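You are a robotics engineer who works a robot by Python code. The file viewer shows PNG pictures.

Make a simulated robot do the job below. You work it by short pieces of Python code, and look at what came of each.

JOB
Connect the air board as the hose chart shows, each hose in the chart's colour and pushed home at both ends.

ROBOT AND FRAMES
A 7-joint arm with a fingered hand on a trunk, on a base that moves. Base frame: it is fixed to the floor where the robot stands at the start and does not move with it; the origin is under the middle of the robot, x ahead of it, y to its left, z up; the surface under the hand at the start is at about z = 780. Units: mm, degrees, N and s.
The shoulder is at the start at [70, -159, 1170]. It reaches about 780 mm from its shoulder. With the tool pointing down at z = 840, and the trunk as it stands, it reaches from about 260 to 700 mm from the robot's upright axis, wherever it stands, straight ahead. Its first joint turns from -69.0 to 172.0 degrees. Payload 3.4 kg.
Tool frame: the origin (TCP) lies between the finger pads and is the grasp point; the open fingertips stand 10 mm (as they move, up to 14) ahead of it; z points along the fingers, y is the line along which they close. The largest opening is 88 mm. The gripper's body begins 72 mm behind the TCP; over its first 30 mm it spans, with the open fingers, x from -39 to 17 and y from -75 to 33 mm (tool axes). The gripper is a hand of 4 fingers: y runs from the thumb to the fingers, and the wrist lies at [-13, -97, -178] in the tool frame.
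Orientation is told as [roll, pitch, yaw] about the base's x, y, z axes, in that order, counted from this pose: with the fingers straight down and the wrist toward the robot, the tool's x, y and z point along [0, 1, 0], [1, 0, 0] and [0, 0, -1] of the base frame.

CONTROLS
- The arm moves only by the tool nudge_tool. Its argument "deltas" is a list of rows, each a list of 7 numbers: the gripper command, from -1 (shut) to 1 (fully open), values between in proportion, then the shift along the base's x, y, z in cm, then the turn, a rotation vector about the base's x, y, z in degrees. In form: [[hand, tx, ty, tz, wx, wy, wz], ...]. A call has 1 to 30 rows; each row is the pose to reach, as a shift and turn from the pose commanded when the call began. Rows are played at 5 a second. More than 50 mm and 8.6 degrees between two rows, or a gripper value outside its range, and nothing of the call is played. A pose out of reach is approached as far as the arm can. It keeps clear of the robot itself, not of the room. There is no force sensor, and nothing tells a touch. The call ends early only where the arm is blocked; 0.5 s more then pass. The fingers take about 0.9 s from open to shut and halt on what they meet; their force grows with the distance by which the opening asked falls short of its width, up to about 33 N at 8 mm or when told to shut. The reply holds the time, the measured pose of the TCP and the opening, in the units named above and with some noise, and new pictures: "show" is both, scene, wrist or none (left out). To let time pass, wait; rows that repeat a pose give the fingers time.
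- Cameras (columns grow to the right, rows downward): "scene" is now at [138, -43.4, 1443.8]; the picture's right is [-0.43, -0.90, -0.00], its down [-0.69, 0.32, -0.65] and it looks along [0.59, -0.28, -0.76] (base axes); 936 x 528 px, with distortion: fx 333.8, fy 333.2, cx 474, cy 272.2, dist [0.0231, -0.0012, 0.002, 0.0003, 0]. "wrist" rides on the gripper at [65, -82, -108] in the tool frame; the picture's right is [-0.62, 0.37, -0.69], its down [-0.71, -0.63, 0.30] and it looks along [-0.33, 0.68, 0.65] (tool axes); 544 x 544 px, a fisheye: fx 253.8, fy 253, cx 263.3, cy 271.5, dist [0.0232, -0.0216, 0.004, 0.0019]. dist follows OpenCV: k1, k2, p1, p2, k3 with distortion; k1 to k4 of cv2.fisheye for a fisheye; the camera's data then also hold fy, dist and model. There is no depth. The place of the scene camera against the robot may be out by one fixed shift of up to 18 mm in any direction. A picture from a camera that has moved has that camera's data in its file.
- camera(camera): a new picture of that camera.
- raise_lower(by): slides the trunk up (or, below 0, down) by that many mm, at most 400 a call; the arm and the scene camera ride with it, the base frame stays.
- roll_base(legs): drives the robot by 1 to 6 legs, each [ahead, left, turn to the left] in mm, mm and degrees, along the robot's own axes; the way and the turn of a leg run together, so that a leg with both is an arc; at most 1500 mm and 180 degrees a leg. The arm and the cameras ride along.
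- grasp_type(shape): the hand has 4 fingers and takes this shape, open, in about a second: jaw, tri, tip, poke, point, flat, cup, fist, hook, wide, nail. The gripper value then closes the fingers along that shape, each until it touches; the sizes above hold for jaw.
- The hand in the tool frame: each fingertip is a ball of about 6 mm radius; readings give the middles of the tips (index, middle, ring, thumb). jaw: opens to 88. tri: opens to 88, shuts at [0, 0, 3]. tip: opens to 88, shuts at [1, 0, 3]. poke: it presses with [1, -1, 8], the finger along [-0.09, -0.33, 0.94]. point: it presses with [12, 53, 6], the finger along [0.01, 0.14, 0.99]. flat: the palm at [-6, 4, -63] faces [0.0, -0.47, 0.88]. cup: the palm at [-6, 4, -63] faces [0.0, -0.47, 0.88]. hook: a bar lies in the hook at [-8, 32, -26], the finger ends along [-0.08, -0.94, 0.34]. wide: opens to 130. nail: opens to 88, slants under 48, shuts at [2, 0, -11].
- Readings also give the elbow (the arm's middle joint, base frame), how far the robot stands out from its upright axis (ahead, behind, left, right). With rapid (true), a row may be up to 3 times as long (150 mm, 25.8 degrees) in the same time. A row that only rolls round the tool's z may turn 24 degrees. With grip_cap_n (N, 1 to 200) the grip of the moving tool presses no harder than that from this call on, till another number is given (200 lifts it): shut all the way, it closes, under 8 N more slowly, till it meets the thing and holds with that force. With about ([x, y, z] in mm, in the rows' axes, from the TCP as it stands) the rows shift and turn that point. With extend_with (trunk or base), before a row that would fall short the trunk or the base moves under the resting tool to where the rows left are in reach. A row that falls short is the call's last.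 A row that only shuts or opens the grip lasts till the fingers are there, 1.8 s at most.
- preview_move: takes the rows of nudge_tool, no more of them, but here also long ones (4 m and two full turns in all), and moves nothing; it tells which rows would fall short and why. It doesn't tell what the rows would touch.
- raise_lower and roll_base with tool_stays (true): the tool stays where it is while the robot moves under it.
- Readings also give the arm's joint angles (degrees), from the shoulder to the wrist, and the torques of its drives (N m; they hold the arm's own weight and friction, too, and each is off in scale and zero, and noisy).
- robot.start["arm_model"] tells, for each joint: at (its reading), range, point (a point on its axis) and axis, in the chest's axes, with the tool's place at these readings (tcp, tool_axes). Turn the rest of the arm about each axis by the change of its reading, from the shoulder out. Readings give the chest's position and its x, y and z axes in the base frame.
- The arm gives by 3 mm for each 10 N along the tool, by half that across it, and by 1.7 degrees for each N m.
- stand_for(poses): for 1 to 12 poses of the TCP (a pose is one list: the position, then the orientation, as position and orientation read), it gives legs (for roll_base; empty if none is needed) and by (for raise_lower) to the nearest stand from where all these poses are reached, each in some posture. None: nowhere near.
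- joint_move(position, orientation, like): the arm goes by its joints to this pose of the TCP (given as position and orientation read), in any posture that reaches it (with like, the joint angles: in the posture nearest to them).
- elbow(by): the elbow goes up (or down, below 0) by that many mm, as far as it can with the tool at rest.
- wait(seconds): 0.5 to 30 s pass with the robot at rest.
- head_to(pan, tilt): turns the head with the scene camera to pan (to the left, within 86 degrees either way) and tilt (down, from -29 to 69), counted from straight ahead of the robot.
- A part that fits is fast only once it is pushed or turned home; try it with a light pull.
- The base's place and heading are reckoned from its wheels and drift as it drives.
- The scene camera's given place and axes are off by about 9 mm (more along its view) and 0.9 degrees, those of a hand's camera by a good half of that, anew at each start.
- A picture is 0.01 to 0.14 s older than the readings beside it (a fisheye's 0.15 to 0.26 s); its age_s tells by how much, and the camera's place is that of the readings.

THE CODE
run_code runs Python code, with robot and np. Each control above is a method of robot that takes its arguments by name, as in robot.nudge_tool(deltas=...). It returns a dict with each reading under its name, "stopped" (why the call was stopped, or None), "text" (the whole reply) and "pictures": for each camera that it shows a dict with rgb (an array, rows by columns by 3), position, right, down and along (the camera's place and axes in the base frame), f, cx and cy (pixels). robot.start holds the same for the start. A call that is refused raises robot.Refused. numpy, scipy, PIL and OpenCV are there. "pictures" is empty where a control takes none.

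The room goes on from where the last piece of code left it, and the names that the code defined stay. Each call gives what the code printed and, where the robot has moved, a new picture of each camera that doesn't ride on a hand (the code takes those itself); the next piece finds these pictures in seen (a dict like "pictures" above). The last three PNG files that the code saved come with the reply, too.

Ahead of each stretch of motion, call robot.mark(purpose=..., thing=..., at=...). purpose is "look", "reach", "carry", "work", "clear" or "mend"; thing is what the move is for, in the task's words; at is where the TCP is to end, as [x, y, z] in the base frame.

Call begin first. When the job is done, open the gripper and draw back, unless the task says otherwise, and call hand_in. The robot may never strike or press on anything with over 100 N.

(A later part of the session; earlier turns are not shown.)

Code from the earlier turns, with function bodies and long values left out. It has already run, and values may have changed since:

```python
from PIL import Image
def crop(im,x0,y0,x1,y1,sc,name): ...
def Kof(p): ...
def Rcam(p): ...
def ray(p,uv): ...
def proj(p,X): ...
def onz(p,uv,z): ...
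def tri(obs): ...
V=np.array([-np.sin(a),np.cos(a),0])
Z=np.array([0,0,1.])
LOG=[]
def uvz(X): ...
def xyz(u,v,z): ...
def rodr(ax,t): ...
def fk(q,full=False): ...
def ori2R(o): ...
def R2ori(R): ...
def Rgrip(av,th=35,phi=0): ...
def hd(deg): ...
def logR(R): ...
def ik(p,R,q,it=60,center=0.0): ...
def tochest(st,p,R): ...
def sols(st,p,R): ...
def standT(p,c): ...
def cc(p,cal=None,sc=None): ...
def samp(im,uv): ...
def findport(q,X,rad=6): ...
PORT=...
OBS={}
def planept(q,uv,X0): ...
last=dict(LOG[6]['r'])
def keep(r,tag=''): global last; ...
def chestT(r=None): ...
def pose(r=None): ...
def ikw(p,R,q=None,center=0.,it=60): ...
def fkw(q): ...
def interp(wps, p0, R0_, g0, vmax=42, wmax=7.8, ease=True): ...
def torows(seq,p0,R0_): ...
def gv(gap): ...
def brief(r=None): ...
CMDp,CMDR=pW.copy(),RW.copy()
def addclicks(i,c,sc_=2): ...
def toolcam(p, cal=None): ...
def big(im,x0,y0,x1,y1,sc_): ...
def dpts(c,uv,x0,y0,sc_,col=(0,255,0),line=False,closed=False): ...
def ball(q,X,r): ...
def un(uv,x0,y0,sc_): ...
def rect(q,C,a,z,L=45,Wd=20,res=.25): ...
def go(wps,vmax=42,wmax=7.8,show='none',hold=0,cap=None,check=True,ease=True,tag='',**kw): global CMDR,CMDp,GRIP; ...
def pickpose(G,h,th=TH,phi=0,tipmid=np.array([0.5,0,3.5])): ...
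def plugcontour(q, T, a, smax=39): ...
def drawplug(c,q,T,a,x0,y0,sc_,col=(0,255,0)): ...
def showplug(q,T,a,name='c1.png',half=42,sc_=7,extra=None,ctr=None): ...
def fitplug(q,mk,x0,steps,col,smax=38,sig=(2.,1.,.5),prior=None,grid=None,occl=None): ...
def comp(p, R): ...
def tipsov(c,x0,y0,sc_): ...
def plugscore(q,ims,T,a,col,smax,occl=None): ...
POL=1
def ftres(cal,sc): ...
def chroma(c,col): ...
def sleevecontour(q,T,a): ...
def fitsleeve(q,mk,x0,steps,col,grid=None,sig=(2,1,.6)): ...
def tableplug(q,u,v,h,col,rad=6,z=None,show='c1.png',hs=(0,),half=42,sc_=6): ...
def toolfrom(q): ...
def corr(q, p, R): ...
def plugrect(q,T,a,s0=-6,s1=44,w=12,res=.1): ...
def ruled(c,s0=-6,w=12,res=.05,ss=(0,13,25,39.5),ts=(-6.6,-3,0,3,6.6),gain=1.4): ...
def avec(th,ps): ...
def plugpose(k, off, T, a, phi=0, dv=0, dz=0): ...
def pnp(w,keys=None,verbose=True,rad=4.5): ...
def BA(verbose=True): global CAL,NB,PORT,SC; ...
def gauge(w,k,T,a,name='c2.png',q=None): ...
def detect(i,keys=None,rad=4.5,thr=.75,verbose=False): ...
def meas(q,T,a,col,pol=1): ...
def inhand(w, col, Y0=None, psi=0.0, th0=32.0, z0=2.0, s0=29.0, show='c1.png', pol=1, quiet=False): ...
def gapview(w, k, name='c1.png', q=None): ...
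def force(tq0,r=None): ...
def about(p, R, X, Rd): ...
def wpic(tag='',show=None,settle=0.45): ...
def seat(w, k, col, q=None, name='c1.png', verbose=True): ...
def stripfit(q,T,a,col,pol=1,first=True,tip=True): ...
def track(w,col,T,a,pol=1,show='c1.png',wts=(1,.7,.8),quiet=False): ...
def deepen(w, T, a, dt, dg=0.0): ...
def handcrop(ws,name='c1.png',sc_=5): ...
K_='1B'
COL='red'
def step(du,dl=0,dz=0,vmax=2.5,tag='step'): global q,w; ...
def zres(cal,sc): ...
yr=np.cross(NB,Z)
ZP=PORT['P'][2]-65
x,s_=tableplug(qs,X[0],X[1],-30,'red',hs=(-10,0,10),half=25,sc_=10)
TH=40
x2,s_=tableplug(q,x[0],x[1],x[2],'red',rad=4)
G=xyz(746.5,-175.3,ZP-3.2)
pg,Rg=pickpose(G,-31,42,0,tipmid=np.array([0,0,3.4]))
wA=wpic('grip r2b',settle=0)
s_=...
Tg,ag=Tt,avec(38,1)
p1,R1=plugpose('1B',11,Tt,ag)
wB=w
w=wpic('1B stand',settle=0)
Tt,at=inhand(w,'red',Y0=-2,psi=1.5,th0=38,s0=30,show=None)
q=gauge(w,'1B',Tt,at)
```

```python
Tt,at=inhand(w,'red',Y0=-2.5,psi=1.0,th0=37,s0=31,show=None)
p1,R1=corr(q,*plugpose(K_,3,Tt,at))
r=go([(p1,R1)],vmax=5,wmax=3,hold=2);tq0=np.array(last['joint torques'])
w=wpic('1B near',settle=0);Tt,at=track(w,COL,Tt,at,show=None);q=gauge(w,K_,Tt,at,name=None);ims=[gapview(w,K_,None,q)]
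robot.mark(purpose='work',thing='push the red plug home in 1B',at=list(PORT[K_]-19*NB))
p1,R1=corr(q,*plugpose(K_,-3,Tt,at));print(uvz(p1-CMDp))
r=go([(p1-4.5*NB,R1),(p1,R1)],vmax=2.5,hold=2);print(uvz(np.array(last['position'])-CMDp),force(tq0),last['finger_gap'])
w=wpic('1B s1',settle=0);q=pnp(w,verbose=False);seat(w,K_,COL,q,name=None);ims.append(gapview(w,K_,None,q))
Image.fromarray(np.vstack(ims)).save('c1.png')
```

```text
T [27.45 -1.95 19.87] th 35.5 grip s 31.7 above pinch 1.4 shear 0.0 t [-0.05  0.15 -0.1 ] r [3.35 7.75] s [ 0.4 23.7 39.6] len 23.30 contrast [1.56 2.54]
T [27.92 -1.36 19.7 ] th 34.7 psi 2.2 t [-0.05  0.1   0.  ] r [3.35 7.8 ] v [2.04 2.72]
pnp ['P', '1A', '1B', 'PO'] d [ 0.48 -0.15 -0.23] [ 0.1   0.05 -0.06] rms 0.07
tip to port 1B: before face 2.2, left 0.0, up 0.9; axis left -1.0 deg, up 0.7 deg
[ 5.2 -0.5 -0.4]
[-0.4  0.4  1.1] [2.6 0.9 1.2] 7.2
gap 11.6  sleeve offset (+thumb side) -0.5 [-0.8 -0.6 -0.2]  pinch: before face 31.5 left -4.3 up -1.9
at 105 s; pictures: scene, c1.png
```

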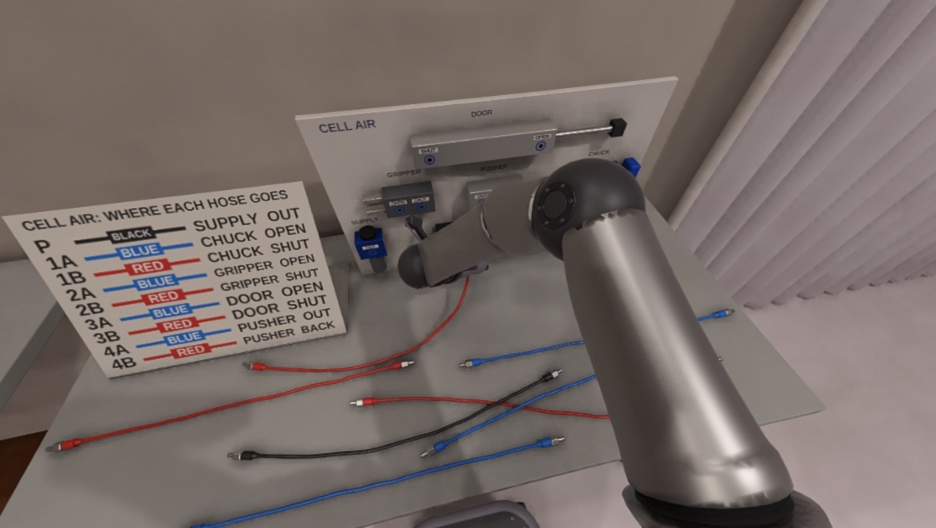

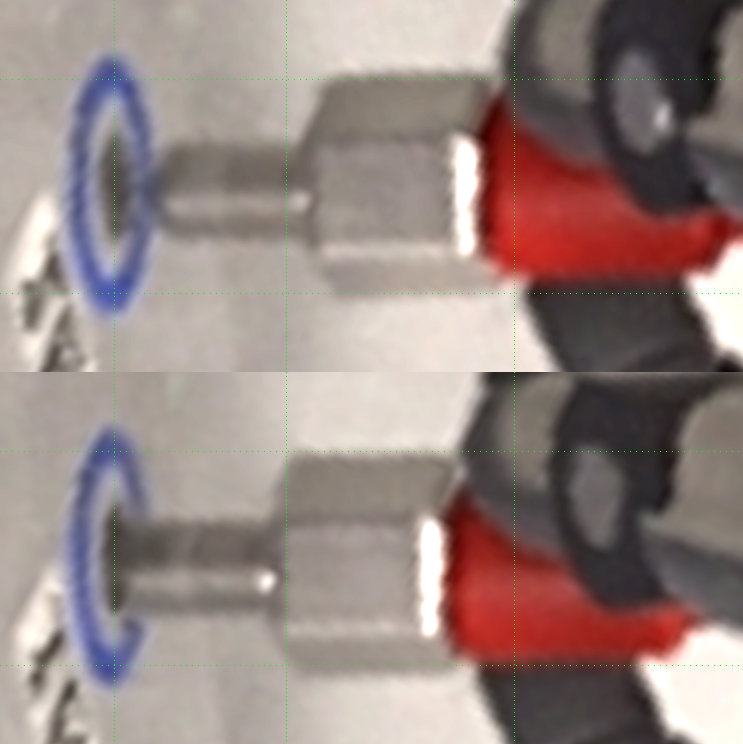

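```python
Tt,at=deepen(w,Tt,at,3.3,1.0)
p1,R1=corr(q,*plugpose(K_,3,Tt,at));p1=p1-1.2*NB
r=go([(CMDp-4.5*NB,CMDR),(p1,R1)],vmax=3,wmax=2.5,hold=2);tq0=np.array(last['joint torques'])
w=wpic('1B near',settle=0);Tt,at=track(w,COL,Tt,at,show=None);q=gauge(w,K_,Tt,at,name=None);ims=[gapview(w,K_,None,q)]
p1,R1=corr(q,*plugpose(K_,-3,Tt,at));print(uvz(p1-CMDp))
r=go([(p1-4.5*NB,R1),(p1,R1)],vmax=2.5,hold=2);print(uvz(np.array(last['position'])-CMDp),force(tq0),last['finger_gap'])
w=wpic('1B s1',settle=0);q=pnp(w,verbose=False);seat(w,K_,COL,q,name=None);ims.append(gapview(w,K_,None,q))
Image.fromarray(np.vstack(ims)).save('c1.png')
```

```text
T [27.18  1.61 21.31] th 36.9 psi 6.3 t [-0.05  0.25  0.  ] r [3.35 7.85] v [2.18 1.74]
pnp ['P', '1A', '1B', '2A', 'PO', 'PB'] d [1.34 1.93 0.6 ] [ 0.07  0.07 -0.06] rms 0.06
tip to port 1B: before face 3.1, left -1.0, up 0.5; axis left -1.7 deg, up 1.3 deg
[6.1 0.  0.3]
[-0.   0.1  0.6] [ 0.8 -0.4  0.1] 8.0
gap 10.4  sleeve offset (+thumb side) -0.0 [-0.3 -0.1  0.3]  pinch: before face 30.8 left -3.4 up -1.2
at 108 s; pictures: scene, c1.png
```

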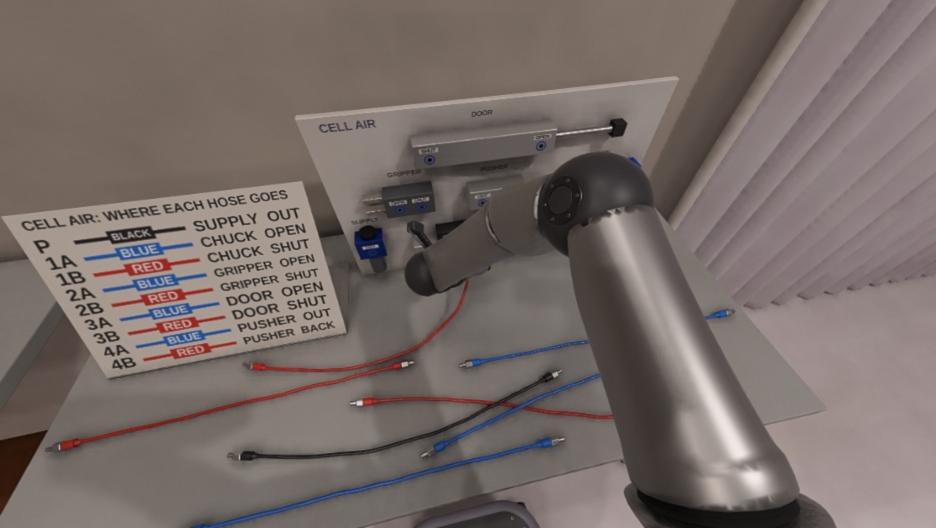

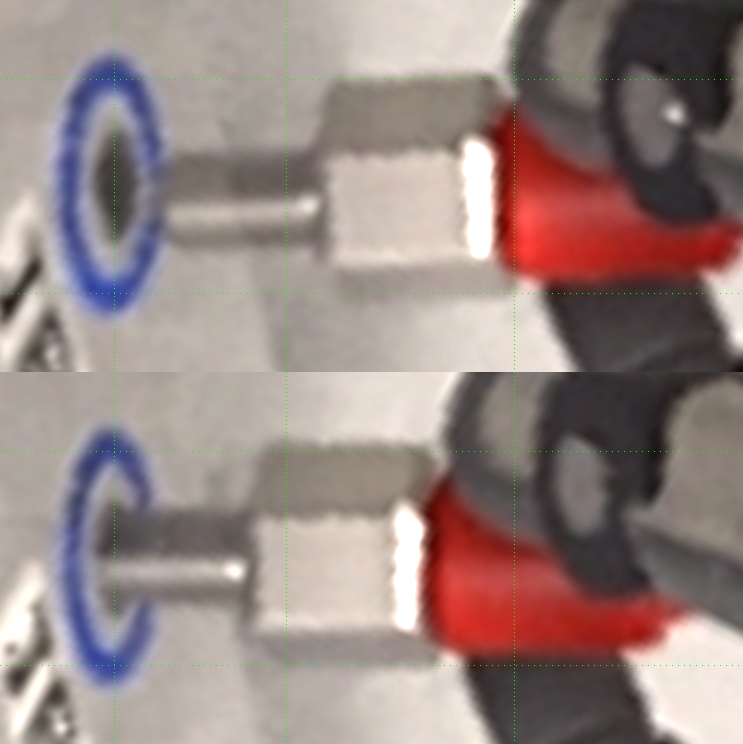

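```python
ims=[];g0=10.4
for n in range(3):
    g_,o_,F=step(2.5);print('   finger gap',last['finger_gap'])
    if F[0]>4 or g0-g_<1.0 or abs(o_)>1.5: break
    g0=g_
Image.fromarray(np.vstack(ims)).save('c1.png')
```

```text
step 2.5 0 0 lag [-0.9 -0.6  0. ] F [3.  0.3 0.1] gap 8.8  sleeve offset (+thumb side) -0.8 [-0.9 -0.8 -0.6]  pinch: before face 28.9 left -3.8 up -1.1
   finger gap 7.0
step 2.5 0 0 lag [-3.2 -0.4  0.1] F [5.2 1.4 0.2] gap 8.0  sleeve offset (+thumb side) -0.7 [-0.9 -0.8 -0.5]  pinch: before face 27.7 left -3.5 up -1.5
   finger gap 6.5
at 110 s; pictures: scene, c1.png
```

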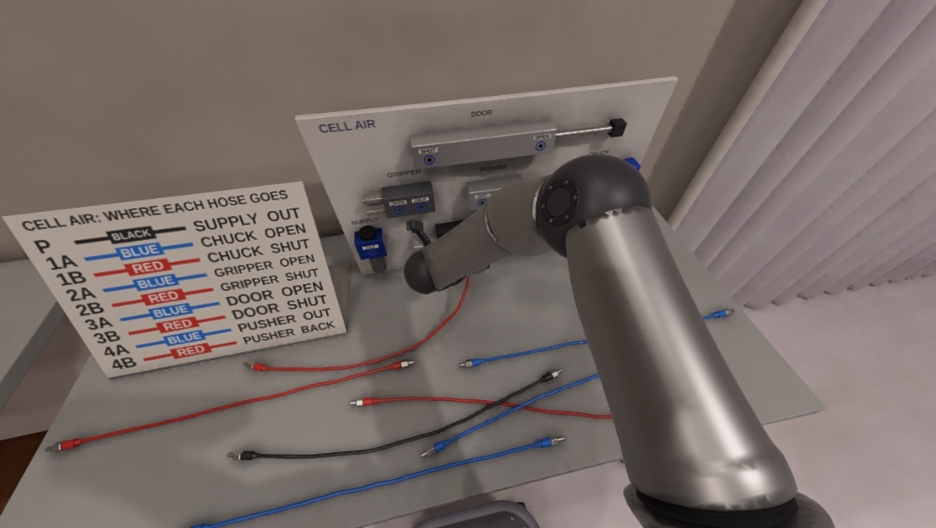

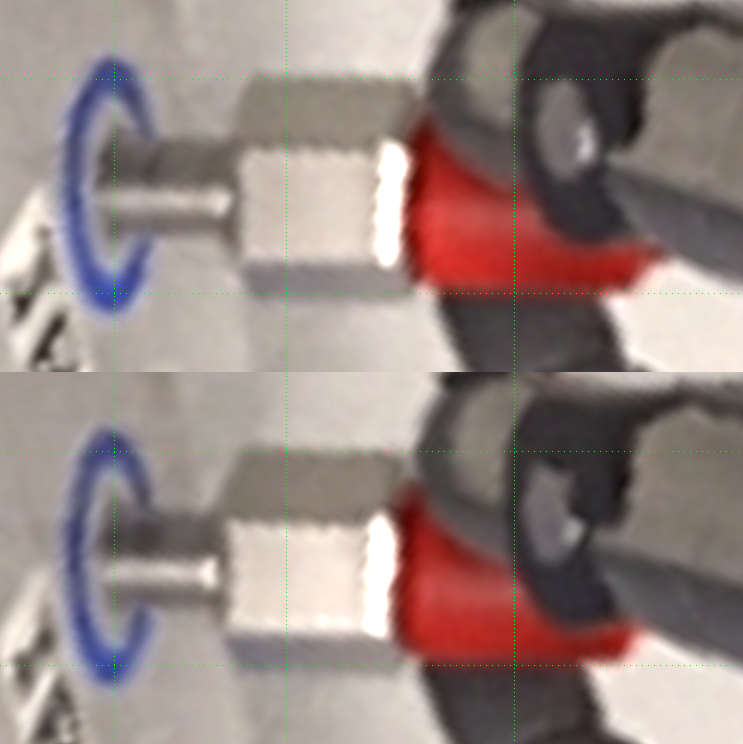

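```python
ims=[]
g_,o_,F=step(0,1.2,1.3)
if g_>7.2: g_,o_,F=step(0,-1.6,-2.9)
Image.fromarray(np.vstack(ims)).save('c1.png')
```

```text
step 0 1.2 1.3 lag [-2.  -1.4  0. ] F [4.7 2.  0.8] gap 6.9  sleeve offset (+thumb side) -1.5 [-1.4 -1.6 -1.6]  pinch: before face 27.2 left -3.1 up 0.1
at 111 s; pictures: scene, c1.png
```

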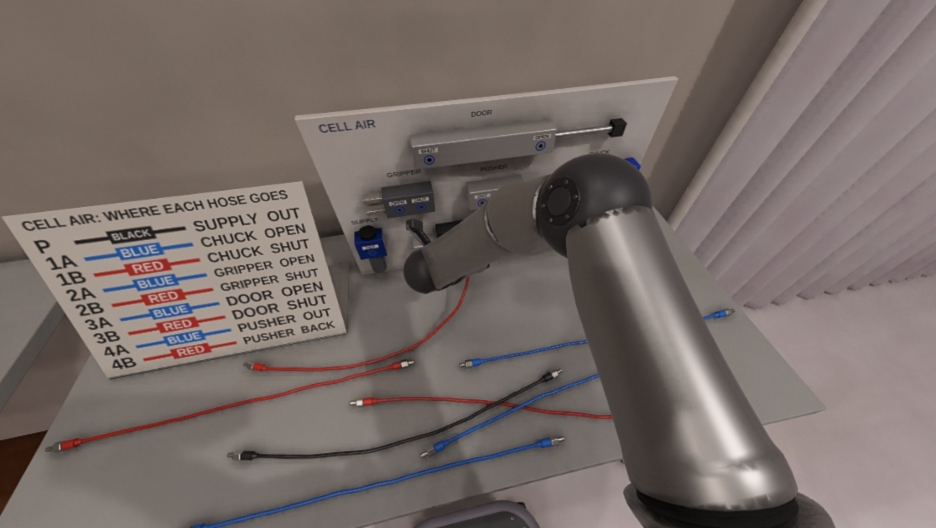

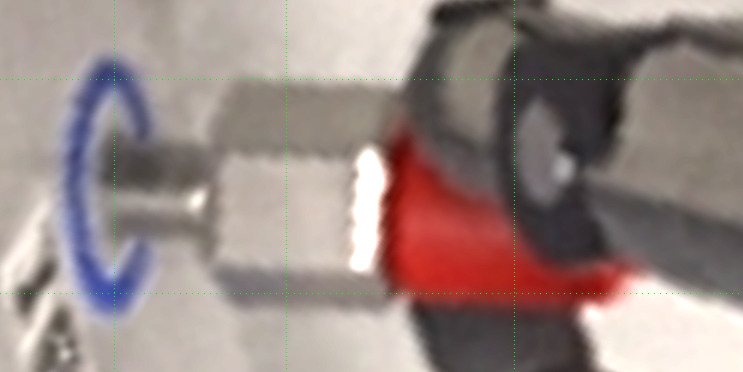

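```python
ims=[]
g_,o_,F=step(1.0,1.8,-0.6)
g_,o_,F=step(1.5,-0.6*o_*1.0-0.5,-1.2);print(last['finger_gap'])
g_,o_,F=step(1.5,-0.8*o_+0.8,1.2);print(last['finger_gap'])
Image.fromarray(np.vstack(ims)).save('c1.png')
```

```text
step 1.0 1.8 -0.6 lag [-2.2 -0.1  0.6] F [5.2 2.4 0.1] gap 5.9  sleeve offset (+thumb side) -0.5 [-0.6 -0.6 -0.3]  pinch: before face 26.0 left -1.5 up -0.4
step 1.5 -0.20000000000004442 -1.2 lag [-2.8 -0.1  0.5] F [ 8.4  2.  -1. ] gap 5.7  sleeve offset (+thumb side) 0.5 [0.2 0.4 0.8]  pinch: before face 25.5 left -0.5 up -1.2
7.7
step 1.5 0.42666666666660974 1.2 lag [-4.8 -2.3 -0.1] F [8.7 2.4 0.4] gap 4.6  sleeve offset (+thumb side) -0.5 [-0.7 -0.5 -0.2]  pinch: before face 24.7 left -1.1 up -0.4
7.8
at 113 s; pictures: scene, c1.png
```

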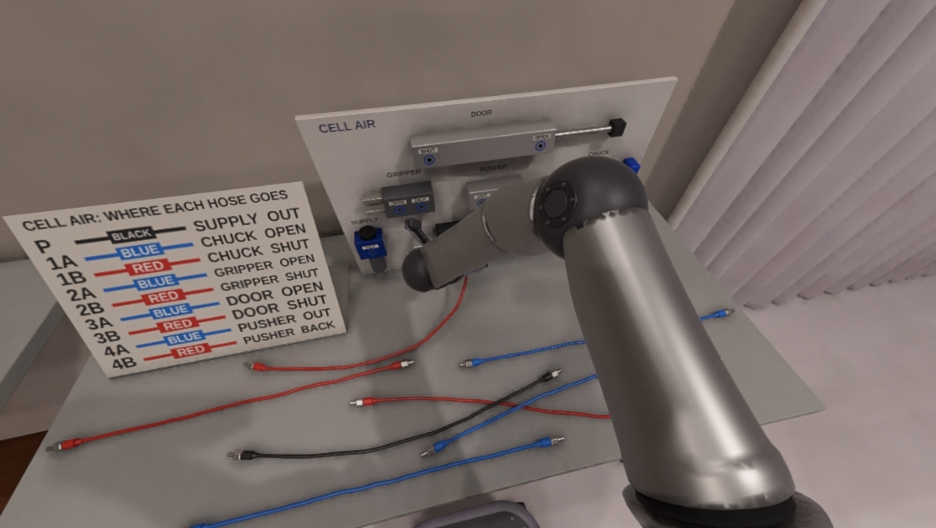

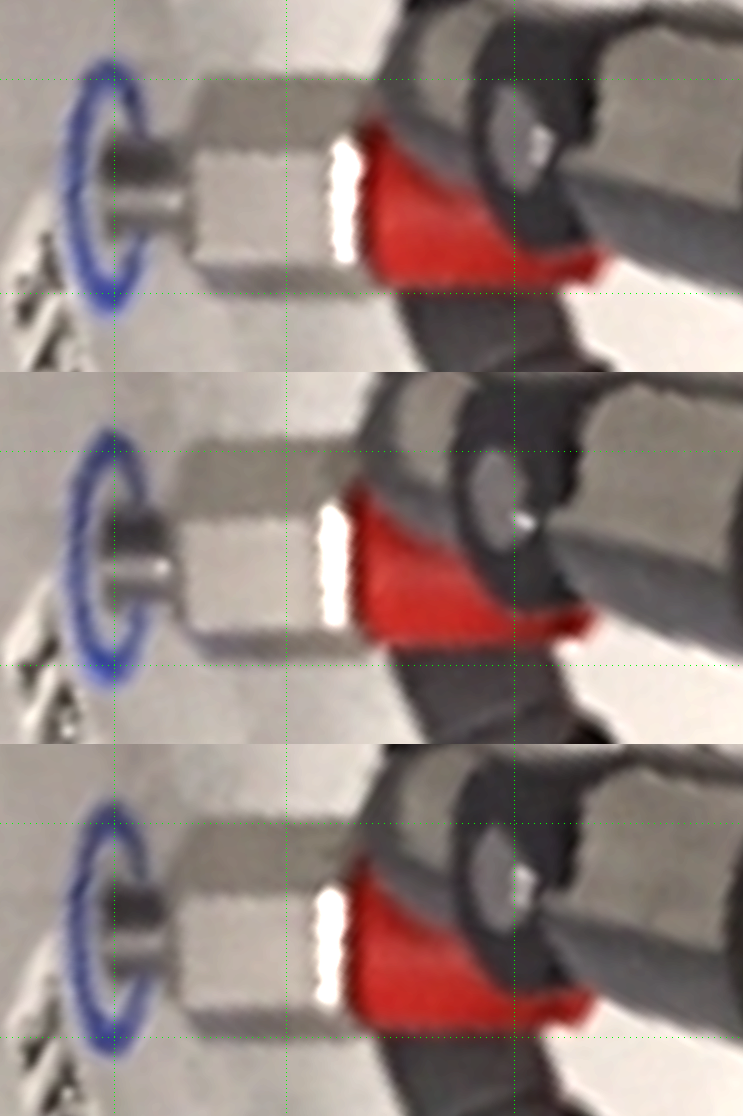

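```python
ims=[]
def wiggle(du,dl,amp=1.6,n=1,tag='wig'):
    global w,q
    c0=CMDp.copy();wp=[]
    for j in range(4*n):
        f=(j+1)/(4*n);c=c0+du*min(1,f*2)*NB-dl*min(1,f*2)*yr;t=j*np.pi/2
        wp.append((c+amp*(np.cos(t)*Z-np.sin(t)*yr*1.3),CMDR))
    wp.append((c0+du*NB-dl*yr,CMDR))
    go(wp,vmax=2.6,hold=2,ease=False);F=force(tq0)
    print('wiggle',du,dl,'lag',uvz(np.array(last['position'])-CMDp),'F',F,'fg',last['finger_gap'],end=' ')
    w=wpic(K_+' '+tag,settle=0);q=pnp(w,verbose=False);g_,o_=seat(w,K_,COL,q,name=None);ims.append(gapview(w,K_,None,q));return g_,o_,F
g_,o_,F=wiggle(3,1.2)
if abs(o_)<2: g_,o_,F=wiggle(2,0.8-o_)
Image.fromarray(np.vstack(ims)).save('c1.png')
```

```text
wiggle 3 1.2 lag [-4.7 -1.6 -1.1] F [12.7  4.1 -0. ] fg 9.1 gap 3.7  sleeve offset (+thumb side) -0.5 [-0.6 -0.7 -0.2]  pinch: before face 22.4 left -0.4 up -0.6
wiggle 2 1.299999999999926 lag [-3.8 -3.3  0.1] F [10.   5.  -0.3] fg 9.2 gap 0.9  sleeve offset (+thumb side) 0.2 [0.  0.1 0.5]  pinch: before face 20.0 left 0.3 up -1.1
at 116 s; pictures: scene, c1.png
```

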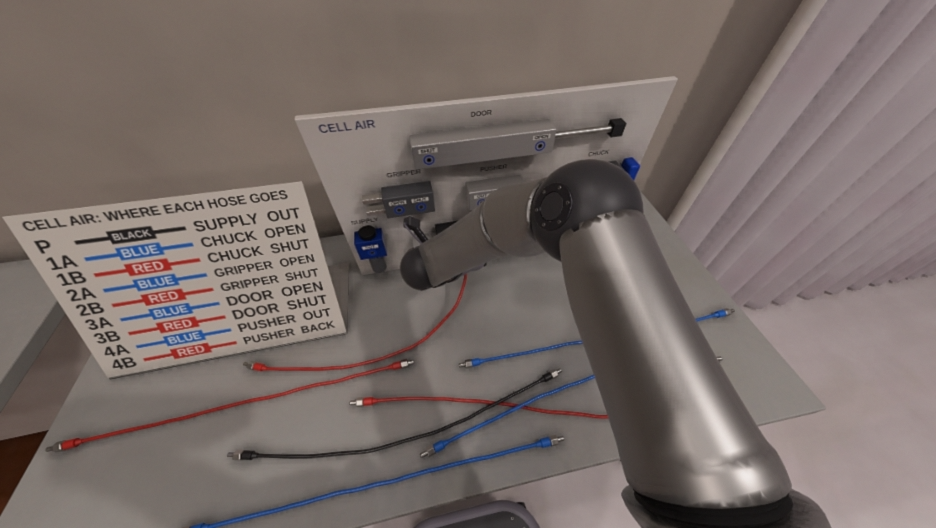

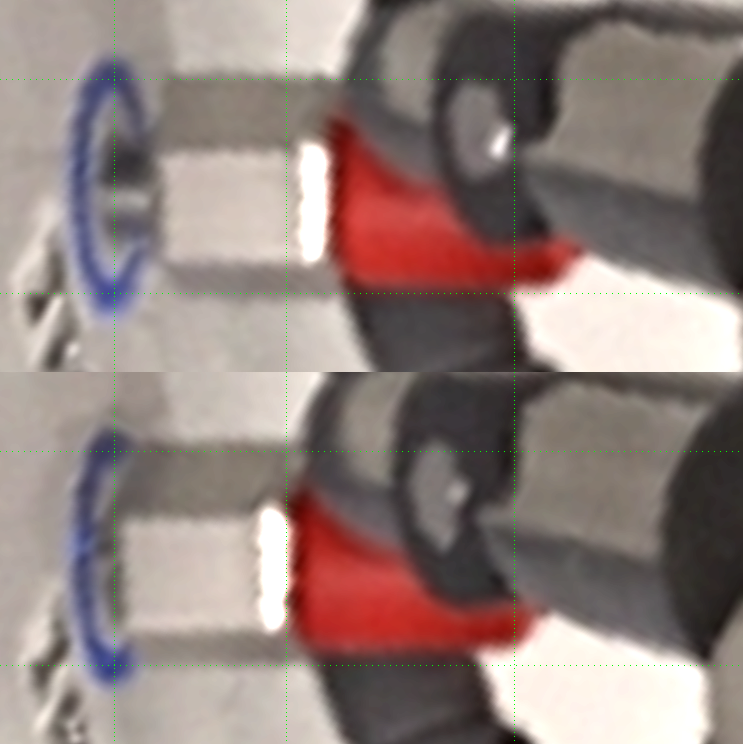

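```python
ims=[]
g_,o_,F=wiggle(3,0.8)
Image.fromarray(np.vstack(ims)).save('c1.png')
```

```text
wiggle 3 0.8 lag [-4.9 -2.1  0.6] F [13.5  5.3  0.4] fg 9.5 gap -0.3  sleeve offset (+thumb side) -0.1 [-0.3 -0.4  0.4]  pinch: before face 18.3 left 0.8 up -0.7
at 118 s; pictures: scene, c1.png
```

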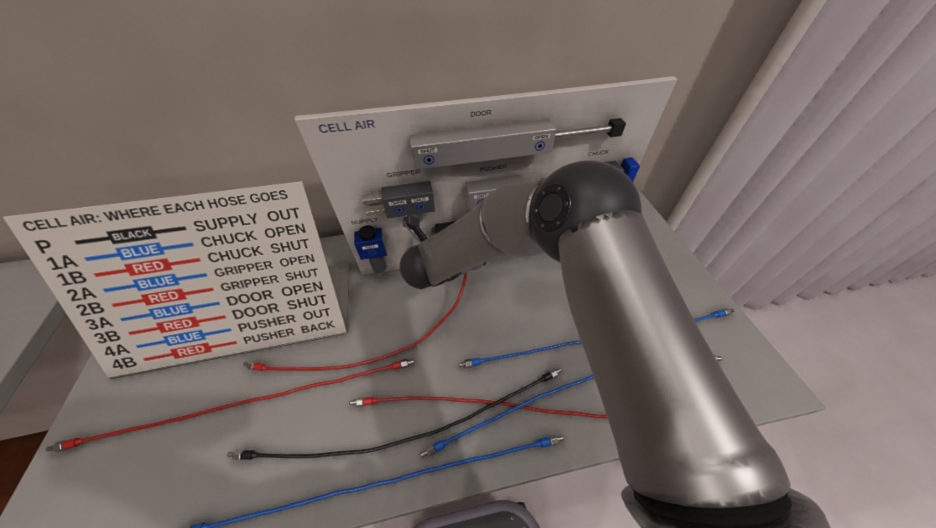

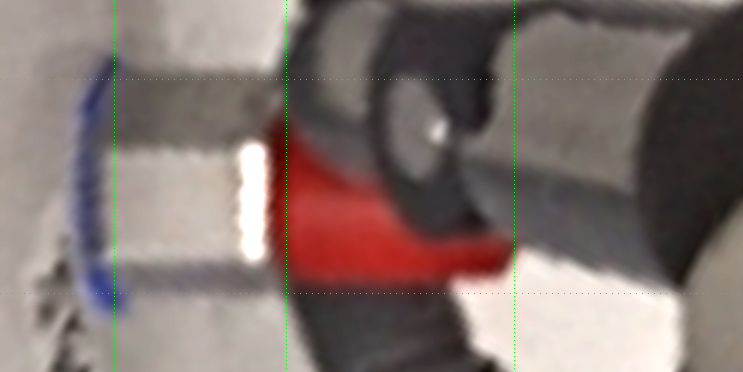

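```python
ims=[]
g_,o_,F=step(-12,-4.5,0,vmax=4,tag='pull')
robot.mark(purpose='clear',thing='red plug in 1B',at=list(CMDp-25*NB+25*Z))
r=go([(CMDp+3.5*NB,CMDR)],vmax=4)
r=go([(CMDp,CMDR,gv(26))],hold=2)
w=wpic('1B free',settle=0);q=pnp(w,verbose=False);seat(w,K_,COL,q,name=None);ims.append(gapview(w,K_,None,q))
Image.fromarray(np.vstack(ims)).save('c1.png')
```

```text
step -12 -4.5 0 lag [ 3.6  0.9 -1.1] F [-5.3  0.   1.1] gap -0.3  sleeve offset (+thumb side) 0.2 [0.4 0.1 0.1]  pinch: before face 20.6 left -0.5 up -1.3
gap -0.8  sleeve offset (+thumb side) 0.4 [0.4 0.3 0.4]  pinch: before face 20.6 left -0.9 up -0.0
at 121 s; pictures: scene, c1.png
```

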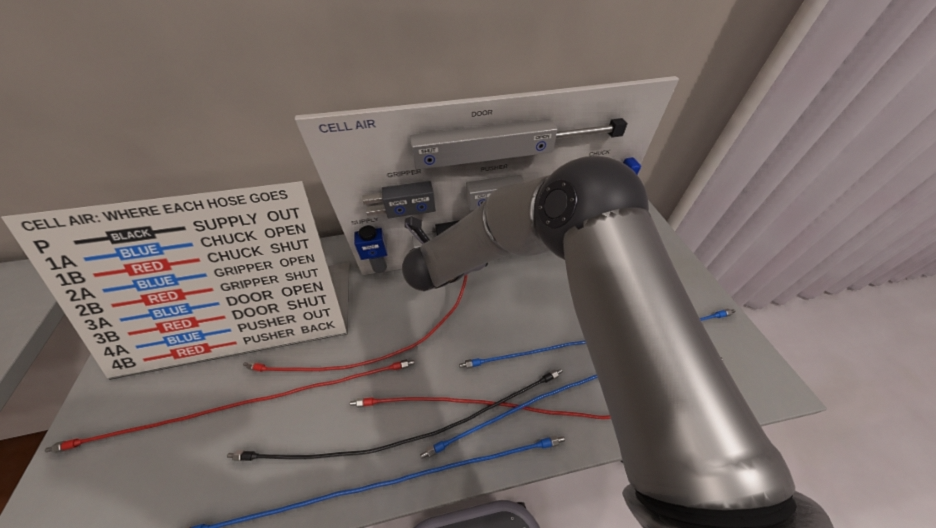

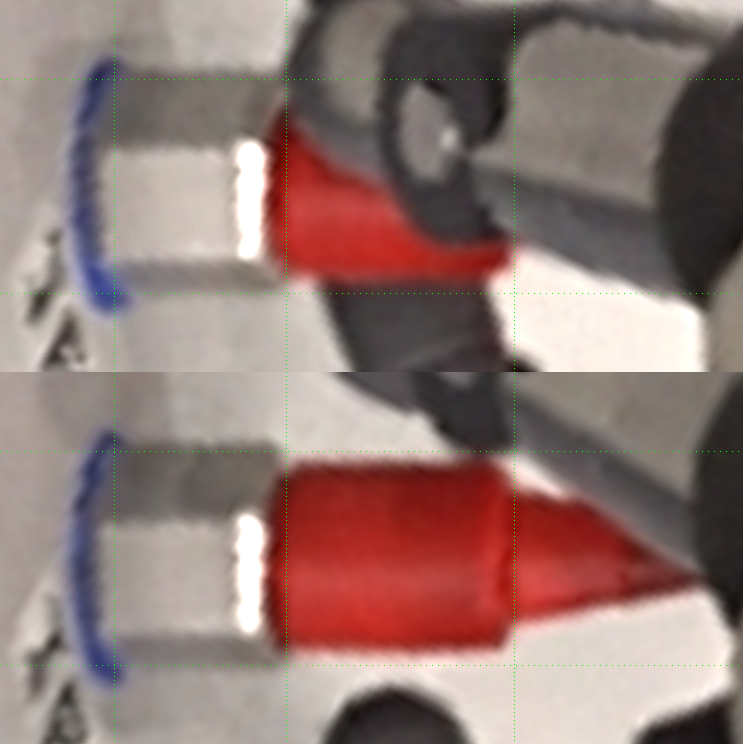

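```python
TH=42;GS_=30;PRESS=4.0
def scenepic(tag='s'):
    keep(robot.camera(camera='scene'),tag);return cc(LOG[-1])
def locate(px_sleeve,px_tip,col,qs=None,show=None,rad=6):
    qs=qs or scenepic();X=uvz(onz(qs,[px_sleeve,px_tip],ZP));d=X[1]-X[0];h=np.degrees(np.arctan2(d[1],d[0]))
    x,s_=tableplug(qs,X[0,0],X[0,1],h,col,hs=(-10,0,10),show=show,half=22,sc_=8,rad=rad);print('plug',x,s_);return x
def pickat(x,name,via=(),gap=28,th=None,phi=0,dh=0,z=None,vmax=42):
    pg,Rg=pickpose(xyz(x[0],x[1],(z or ZP)-PRESS),x[2]+dh,th or TH,phi,tipmid=np.array([0,0,3.4]))
    robot.mark(purpose='reach',thing=name,at=list(pg))
    go(list(via)+[(pg+38*Z-10*hd(x[2]),Rg,gv(gap)),(pg+12*Z,Rg,gv(gap))],vmax=vmax,cap=200)
    go([(pg,Rg)],vmax=7,hold=1);print('lag',uvz(np.array(last['position'])-CMDp),last['fingertips'][0],last['fingertips'][3])
    go([(pg,Rg,-1)],hold=3);print('gripped',last['finger_gap'],last['fingertips'][0],last['fingertips'][3])
    return wpic('grip '+name,settle=0)
def nominal(th=38,psi=0): a=avec(th,psi);return np.array([0.5,-1,1.5])+30*a,a
def tostand(k,name,via,psi=0,th=38,phi=0,off=11,vmax=32):
    global w,q,Tt,at,PHI
    PHI=phi;robot.mark(purpose='carry',thing=name,at=list(PORT[k]-19*NB))
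    T,a=nominal(th,psi);p1,R1=plugpose(k,off,T,a,phi)
    go([(CMDp+18*Z,CMDR)]+list(via)+[(p1-14*NB,R1),(p1,R1)],vmax=vmax,wmax=7,hold=2);brief();print(last['fingertips'][0],last['fingertips'][3])
    w=wpic(k+' stand',settle=0)
def measure(k,col,psi,Y0=None,th0=37,pol=1,prev=None):
    global q,Tt,at
    ft=np.array(w['r']['fingertips'])
    if Y0 is None: Y0=0.5*(ft[0,1]-11.2)+0.5*((ft[0,1]+ft[3,1])/2-1.2)
    Tt,at=inhand(w,col,Y0=Y0,psi=psi,th0=th0,s0=30,show=None,pol=pol);q=gauge(w,k,Tt,at,name=None)
    A=ruled(plugrect(toolcam(w),Tt,at,s0=-8,s1=44,res=.05,w=10),s0=-8,w=10,res=.05,ss=(0,12,24,40),ts=(-7.5,-3.2,3.2,7.5),gain=1.5)
    B=np.hstack([big(x_['rgb'],208,265,312,350,5) for x_ in (prev or w,w)]);B=np.clip(B*min(2.,220/np.percentile(B,90)),0,255).astype(np.uint8)
    Image.fromarray(np.vstack([A[:,:1040],B[:,:1040]])).save('c1.png')
x=locate((472,363),(460,365),'blue')
wg=pickat(x,'blue hose for 3A, first plug',via=[(CMDp-22*NB+28*Z,CMDR),(xyz(660,-130,890),Rgrip(hd(40),TH))])
K_='3A';COL='blue'
tostand(K_,'blue hose, first plug to port 3A',[(xyz(640,-135,850),Rgrip(hd(60),TH)),(xyz(705,-210,858),Rgrip(hd(22),40))],psi=-2)
measure(K_,COL,-2.5,prev=wg)
```

```text
plug [ 560.4 -108.4   90.4] 0.43
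lag [-0.1 -0.4  2.8] [0.8, 17.9, 3.4] [0.0, -18.8, 1.6]
gripped 16.0 [0.5, 10.2, 1.9] [1.5, -7.7, 0.3]
t 130.3 stopped None uvz [ 749.3 -245.8  852.4] ori [37.8, -0.1, -107.5] gap 10.3 q [117.7, 14.4, 23.2, 96.8, 68.0, 62.8, 12.0]
[0.5, 9.5, 3.5] [-0.2, -8.2, 1.6]
T [24.11 -2.5  23.03] th 39.7 grip s 31.6 above pinch -0.5 shear -1.7 t [ 0.   0.1 -0.1] r [3.4 7.8] s [-0.2 24.2 39.8] len 24.40 contrast [3.09 2.79]
pnp ['2A', '2B', '3A', '3B', 'PB'] d [-1.49  0.16 -0.25] [ 0.02  0.2  -0.03] rms 0.07
tip to port 3A: before face 12.0, left -0.3, up -4.2; axis left 0.4 deg, up -2.1 deg
at 130 s; pictures: scene, c1.png
```

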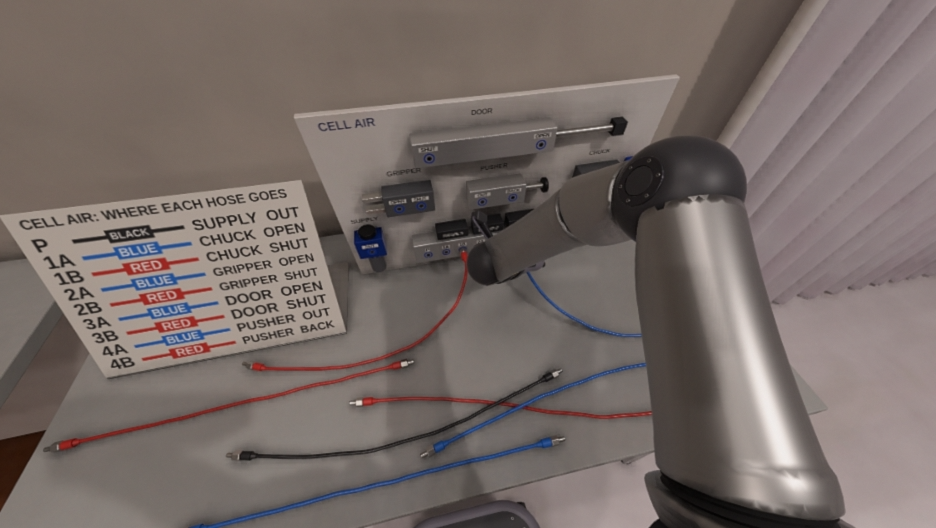

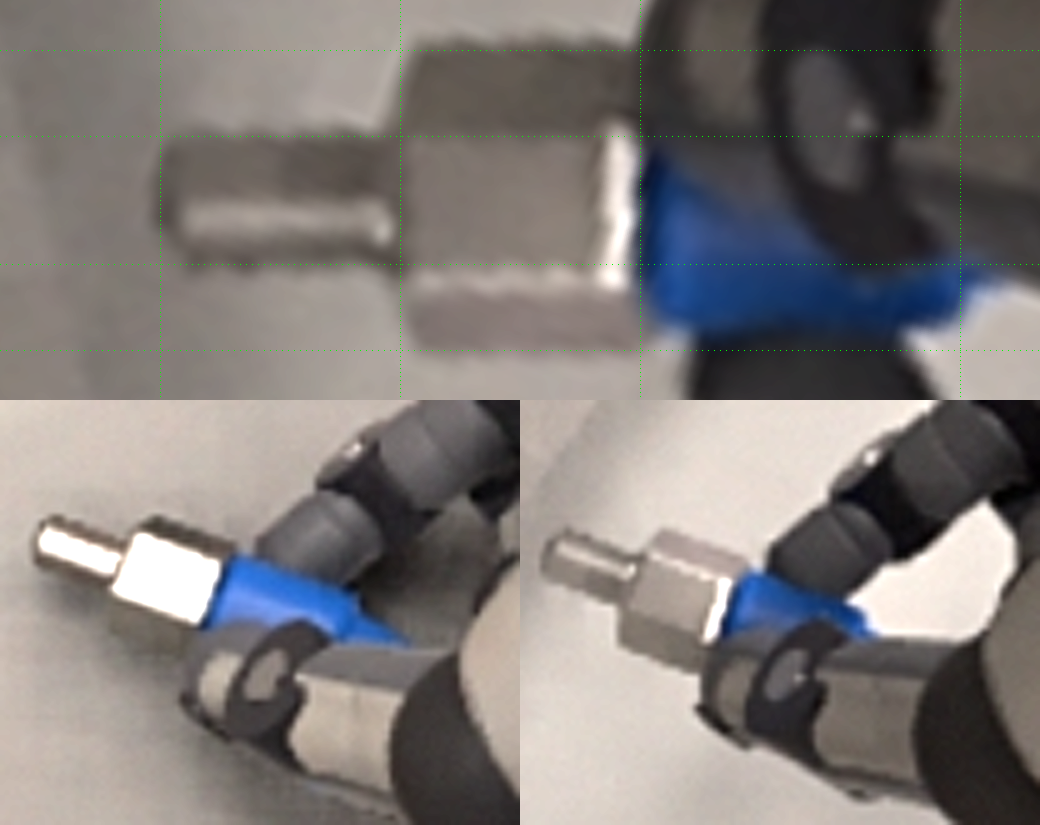

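```python
def near(k,off=3):
    global w,q,Tt,at,tq0,ims
    p1,R1=corr(q,*plugpose(k,off,Tt,at,PHI))
    go([(p1,R1)],vmax=6,wmax=3,hold=2);tq0=np.array(last['joint torques'])
    w=wpic(k+' near',settle=0);Tt,at=track(w,COL,Tt,at,show=None,pol=POL);q=gauge(w,k,Tt,at,name=None);ims=[gapview(w,k,None,q)]
def enter(k,depth=2.6):
    global w,q
    robot.mark(purpose='work',thing='push the %s plug home in %s'%(COL,k),at=list(PORT[k]-19*NB))
    p1,R1=corr(q,*plugpose(k,-depth,Tt,at,PHI))
    go([(p1-(depth+1.5)*NB,R1),(p1,R1)],vmax=2.5,hold=2);F=force(tq0);print('enter lag',uvz(np.array(last['position'])-CMDp),'F',F,'fg',last['finger_gap'],end=' ')
    w=wpic(k+' enter',settle=0);q=pnp(w,verbose=False);g_,o_=seat(w,k,COL,q,name=None);ims.append(gapview(w,k,None,q));return g_,o_,F
def showims(n=3): Image.fromarray(np.vstack(ims[-n:])).save('c1.png')
Tt,at=deepen(w,Tt,at,-1.2)
near(K_);g_,o_,F=enter(K_);showims()
```

```text
T [25.27 -2.26 21.89] th 37.0 psi -2.7 t [-0.05  0.1  -0.1 ] r [3.35 7.8 ] v [2.49 3.03]
pnp ['2A', '2B', 'PB'] d [ 0.03 -0.56 -0.36] [-0.02  0.08 -0.03] rms 0.05
tip to port 3A: before face 1.0, left -1.2, up 2.0; axis left -1.1 deg, up 1.3 deg
enter lag [ 0.3 -0.6  1.2] F [ 1.5 -0.2 -0. ] fg 10.8 gap 10.4  sleeve offset (+thumb side) 0.4 [0.1 0.4 0.6]  pinch: before face 29.7 left -1.4 up 0.9
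at 132 s; pictures: scene, c1.png
```

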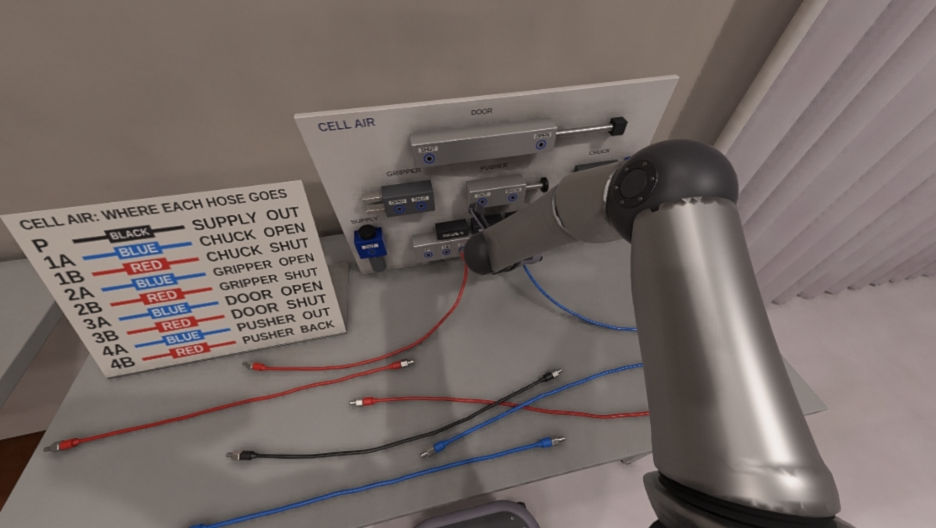

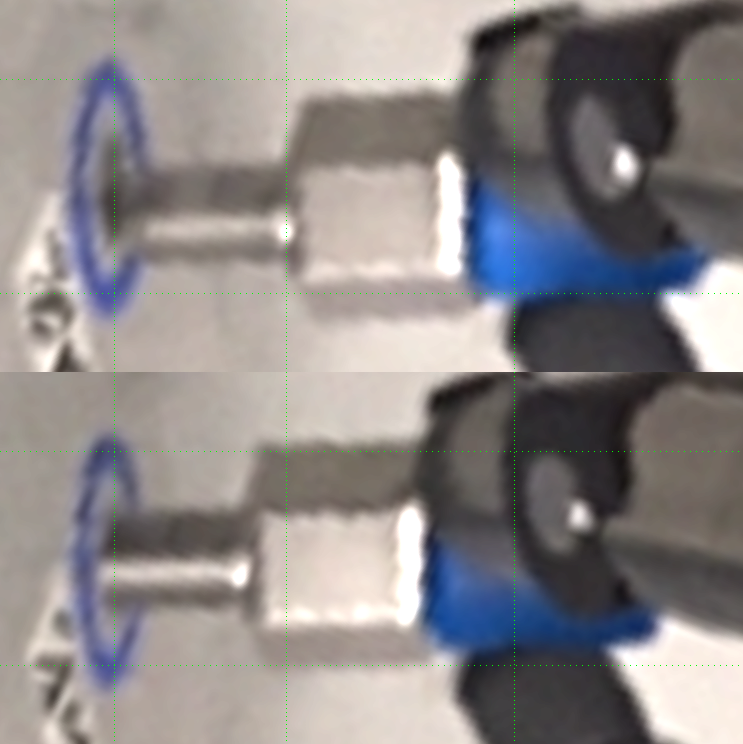

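```python
ims=[]
for n in range(3):
    g_,o_,F=wiggle(2.2,0.5-0.7*o_,amp=1.2)
    if F[0]>4.5 or abs(o_)>1.6 or g_>10.5: break
showims()
```

```text
wiggle 2.2 0.24333333333328372 lag [ 0.5 -0.1 -0.3] F [ 0.2 -0.  -0.4] fg 0.0 gap 10.2  sleeve offset (+thumb side) 0.0 [ 2.8 -2.3 -0.5]  pinch: before face 27.3 left -1.3 up 1.0
wiggle 2.2 0.49999999999994904 lag [ 1.4 -0.9  0.1] F [ 0.2  0.1 -0.3] fg 0.0 gap 13.5  sleeve offset (+thumb side) -0.9 [-5.   2.6 -0.3]  pinch: before face 24.5 left -0.2 up 1.2
at 136 s; pictures: scene, c1.png
```

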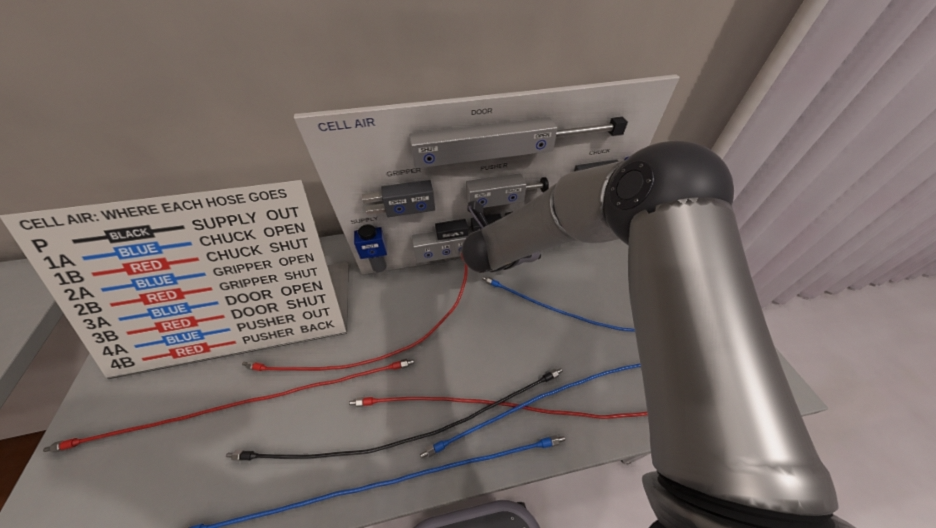

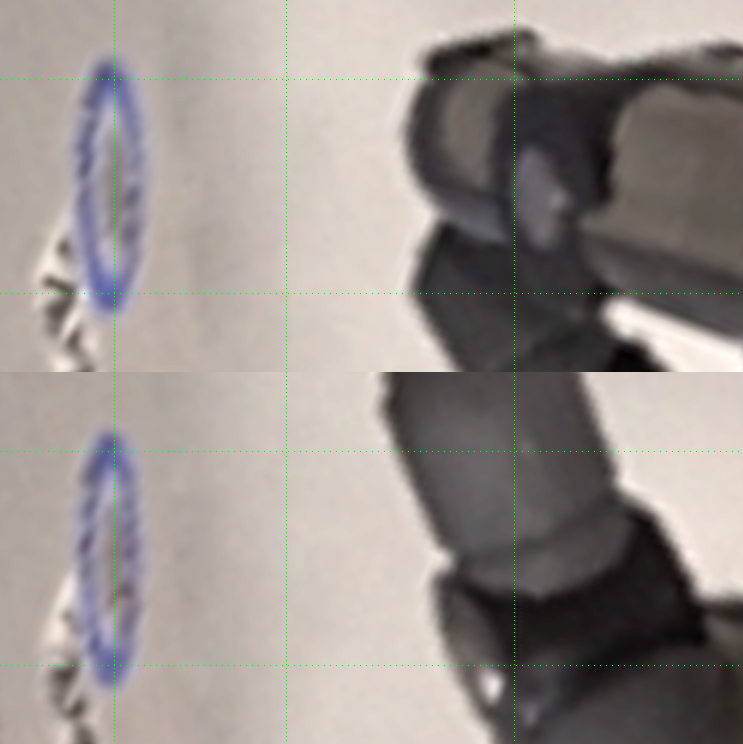

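```python
robot.mark(purpose='mend',thing='pick up the dropped blue plug for 3A',at=list(xyz(745,-165,795)))
x=locate((493,284),(484,277),'blue')
go([(CMDp-25*NB+5*Z,CMDR,gv(20)),(xyz(680,-205,860),Rgrip(hd(x[2]*.7),TH),gv(50))])
r=keep(robot.grasp_type(shape='nail'));GRIP=1.0;print(last['fingertips'],last['finger_gap'],r['position'],CMDp)
pg,Rg=pickpose(xyz(x[0],x[1],ZP),x[2],TH,0,tipmid=np.array([1,0,-4]))
go([(pg+35*Z-12*hd(x[2])+10*hd(x[2]+90),Rg,gv(26))],vmax=20,hold=4);print(last['fingertips'],last['finger_gap'])
w=wpic('nail hover',settle=0);qt=toolcam(w);c=big(w['rgb'],200,225,360,375,6)
for f in (last['fingertips'][0],last['fingertips'][3]): dpts(c,ball(qt,np.array(f),6),200,225,6,(180,180,0),line=True)
Image.fromarray(np.clip(c*1.4,0,255).astype(np.uint8)).save('c1.png')
```

```text
plug [ 734.5 -188.8   48. ] 0.41
[[0.1, 49.8, 2.2], [-8.3, -2.7, -39.8], [-20.8, -7.6, -46.6], [0.5, -49.9, 0.8]] 81.6 [597.5, -385.5, 859.8] [ 597.2 -384.5  860. ]
[[2.0, 19.0, -10.7], [-8.3, -2.7, -39.8], [-20.8, -7.6, -46.6], [1.1, -20.4, -12.0]] 26.8
at 141 s; pictures: scene, c1.png
```

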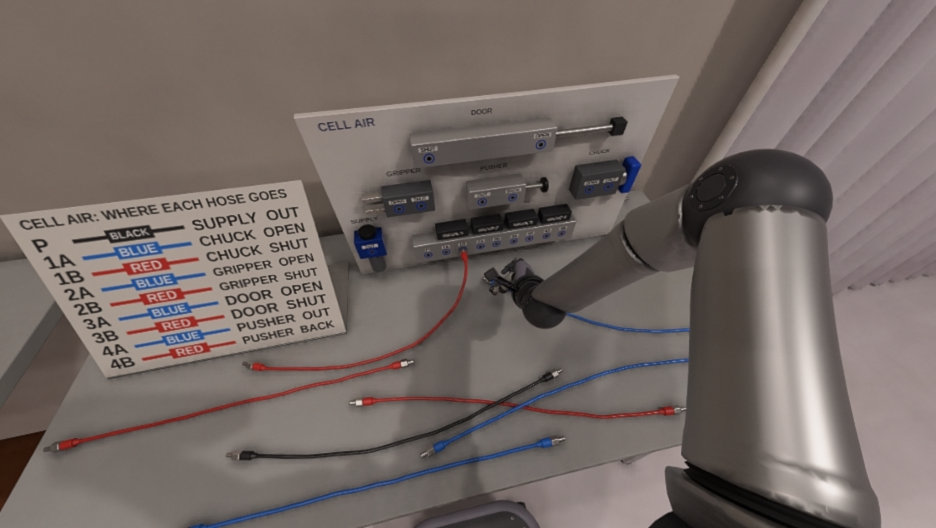

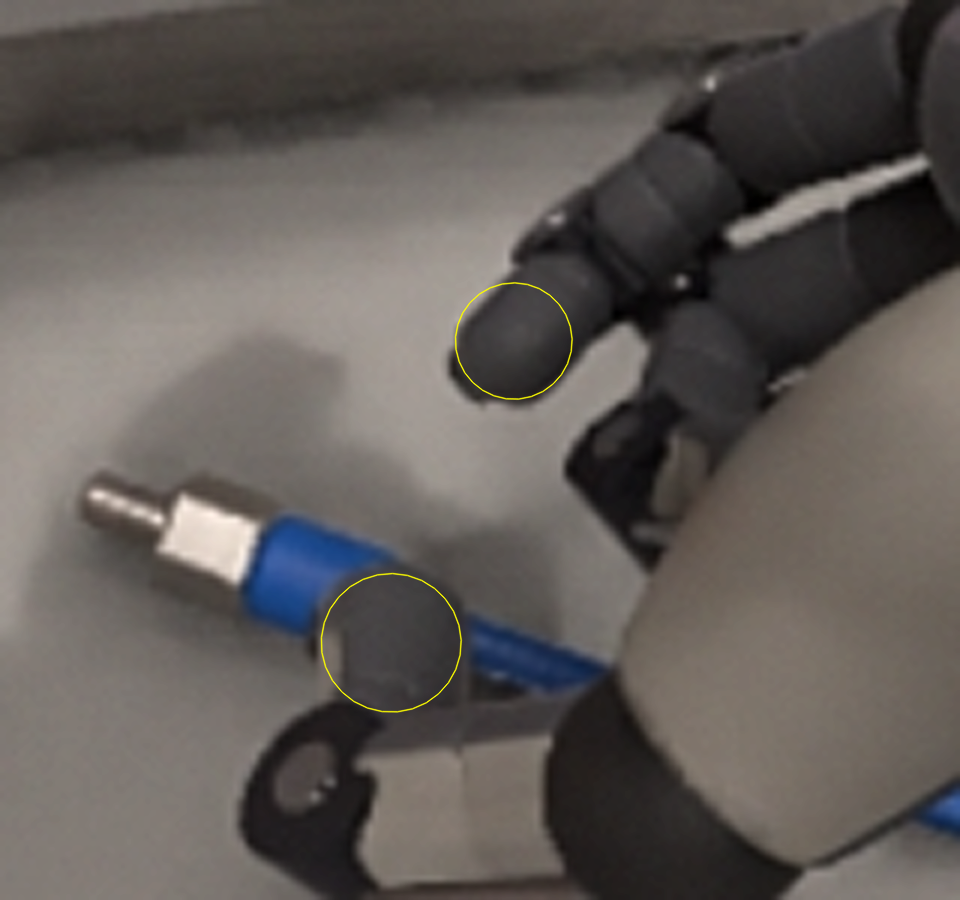

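```python
qt=toolcam(w)
def onx(q,uv,x):
    d=ray(q,uv)[0];return q['position']+d*(x-q['position'][0])/d[0]
for nm,px,xs in [('mid DIP side',(612,437),(-1,-3)),('mid DIP lowest',(567,468),(-4,-8)),('mid PIP side',(683,283),(-1,-3)),('idx DIP side',(555,217),(8,)),('idx PIP side',(712,82),(9,)),('thumb IP side',(310,780),(9,)),('idx nail',(462,385),(2,5))]:
    print(nm,[onx(qt,un(px,200,225,6),x_) for x_ in xs])
q=cc(w);x2,s_=tableplug(q,x[0],x[1],x[2],'blue',rad=4,show=None);print(x2,uvz(toolfrom(q)[0]-CMDp))
r=keep(robot.camera(camera='scene'),'s');crop(LOG[-1]['rgb'],470,245,560,335,8,'c1.png')
```

```text
mid DIP side [array([ -1. ,   1.7, -27.1]), array([ -3. ,   4.5, -24.8])]
mid DIP lowest [array([ -4. ,   3.3, -19.1]), array([ -8. ,   8.7, -14.1])]
mid PIP side [array([ -1. ,  22.6, -29.2]), array([ -3. ,  26. , -26.9])]
idx DIP side [array([  8. ,  29.4, -17.1])]
idx PIP side [array([  9. ,  41.5, -34.8])]
thumb IP side [array([  9. , -41.6, -21.6])]
idx nail [array([ 2. , 14.3, -5.6]), array([  5. ,   9.3, -10.3])]
[ 733.3 -188.8   48.5] [-0.9 -0.5  0.4]
at 141 s; pictures: c1.png
```

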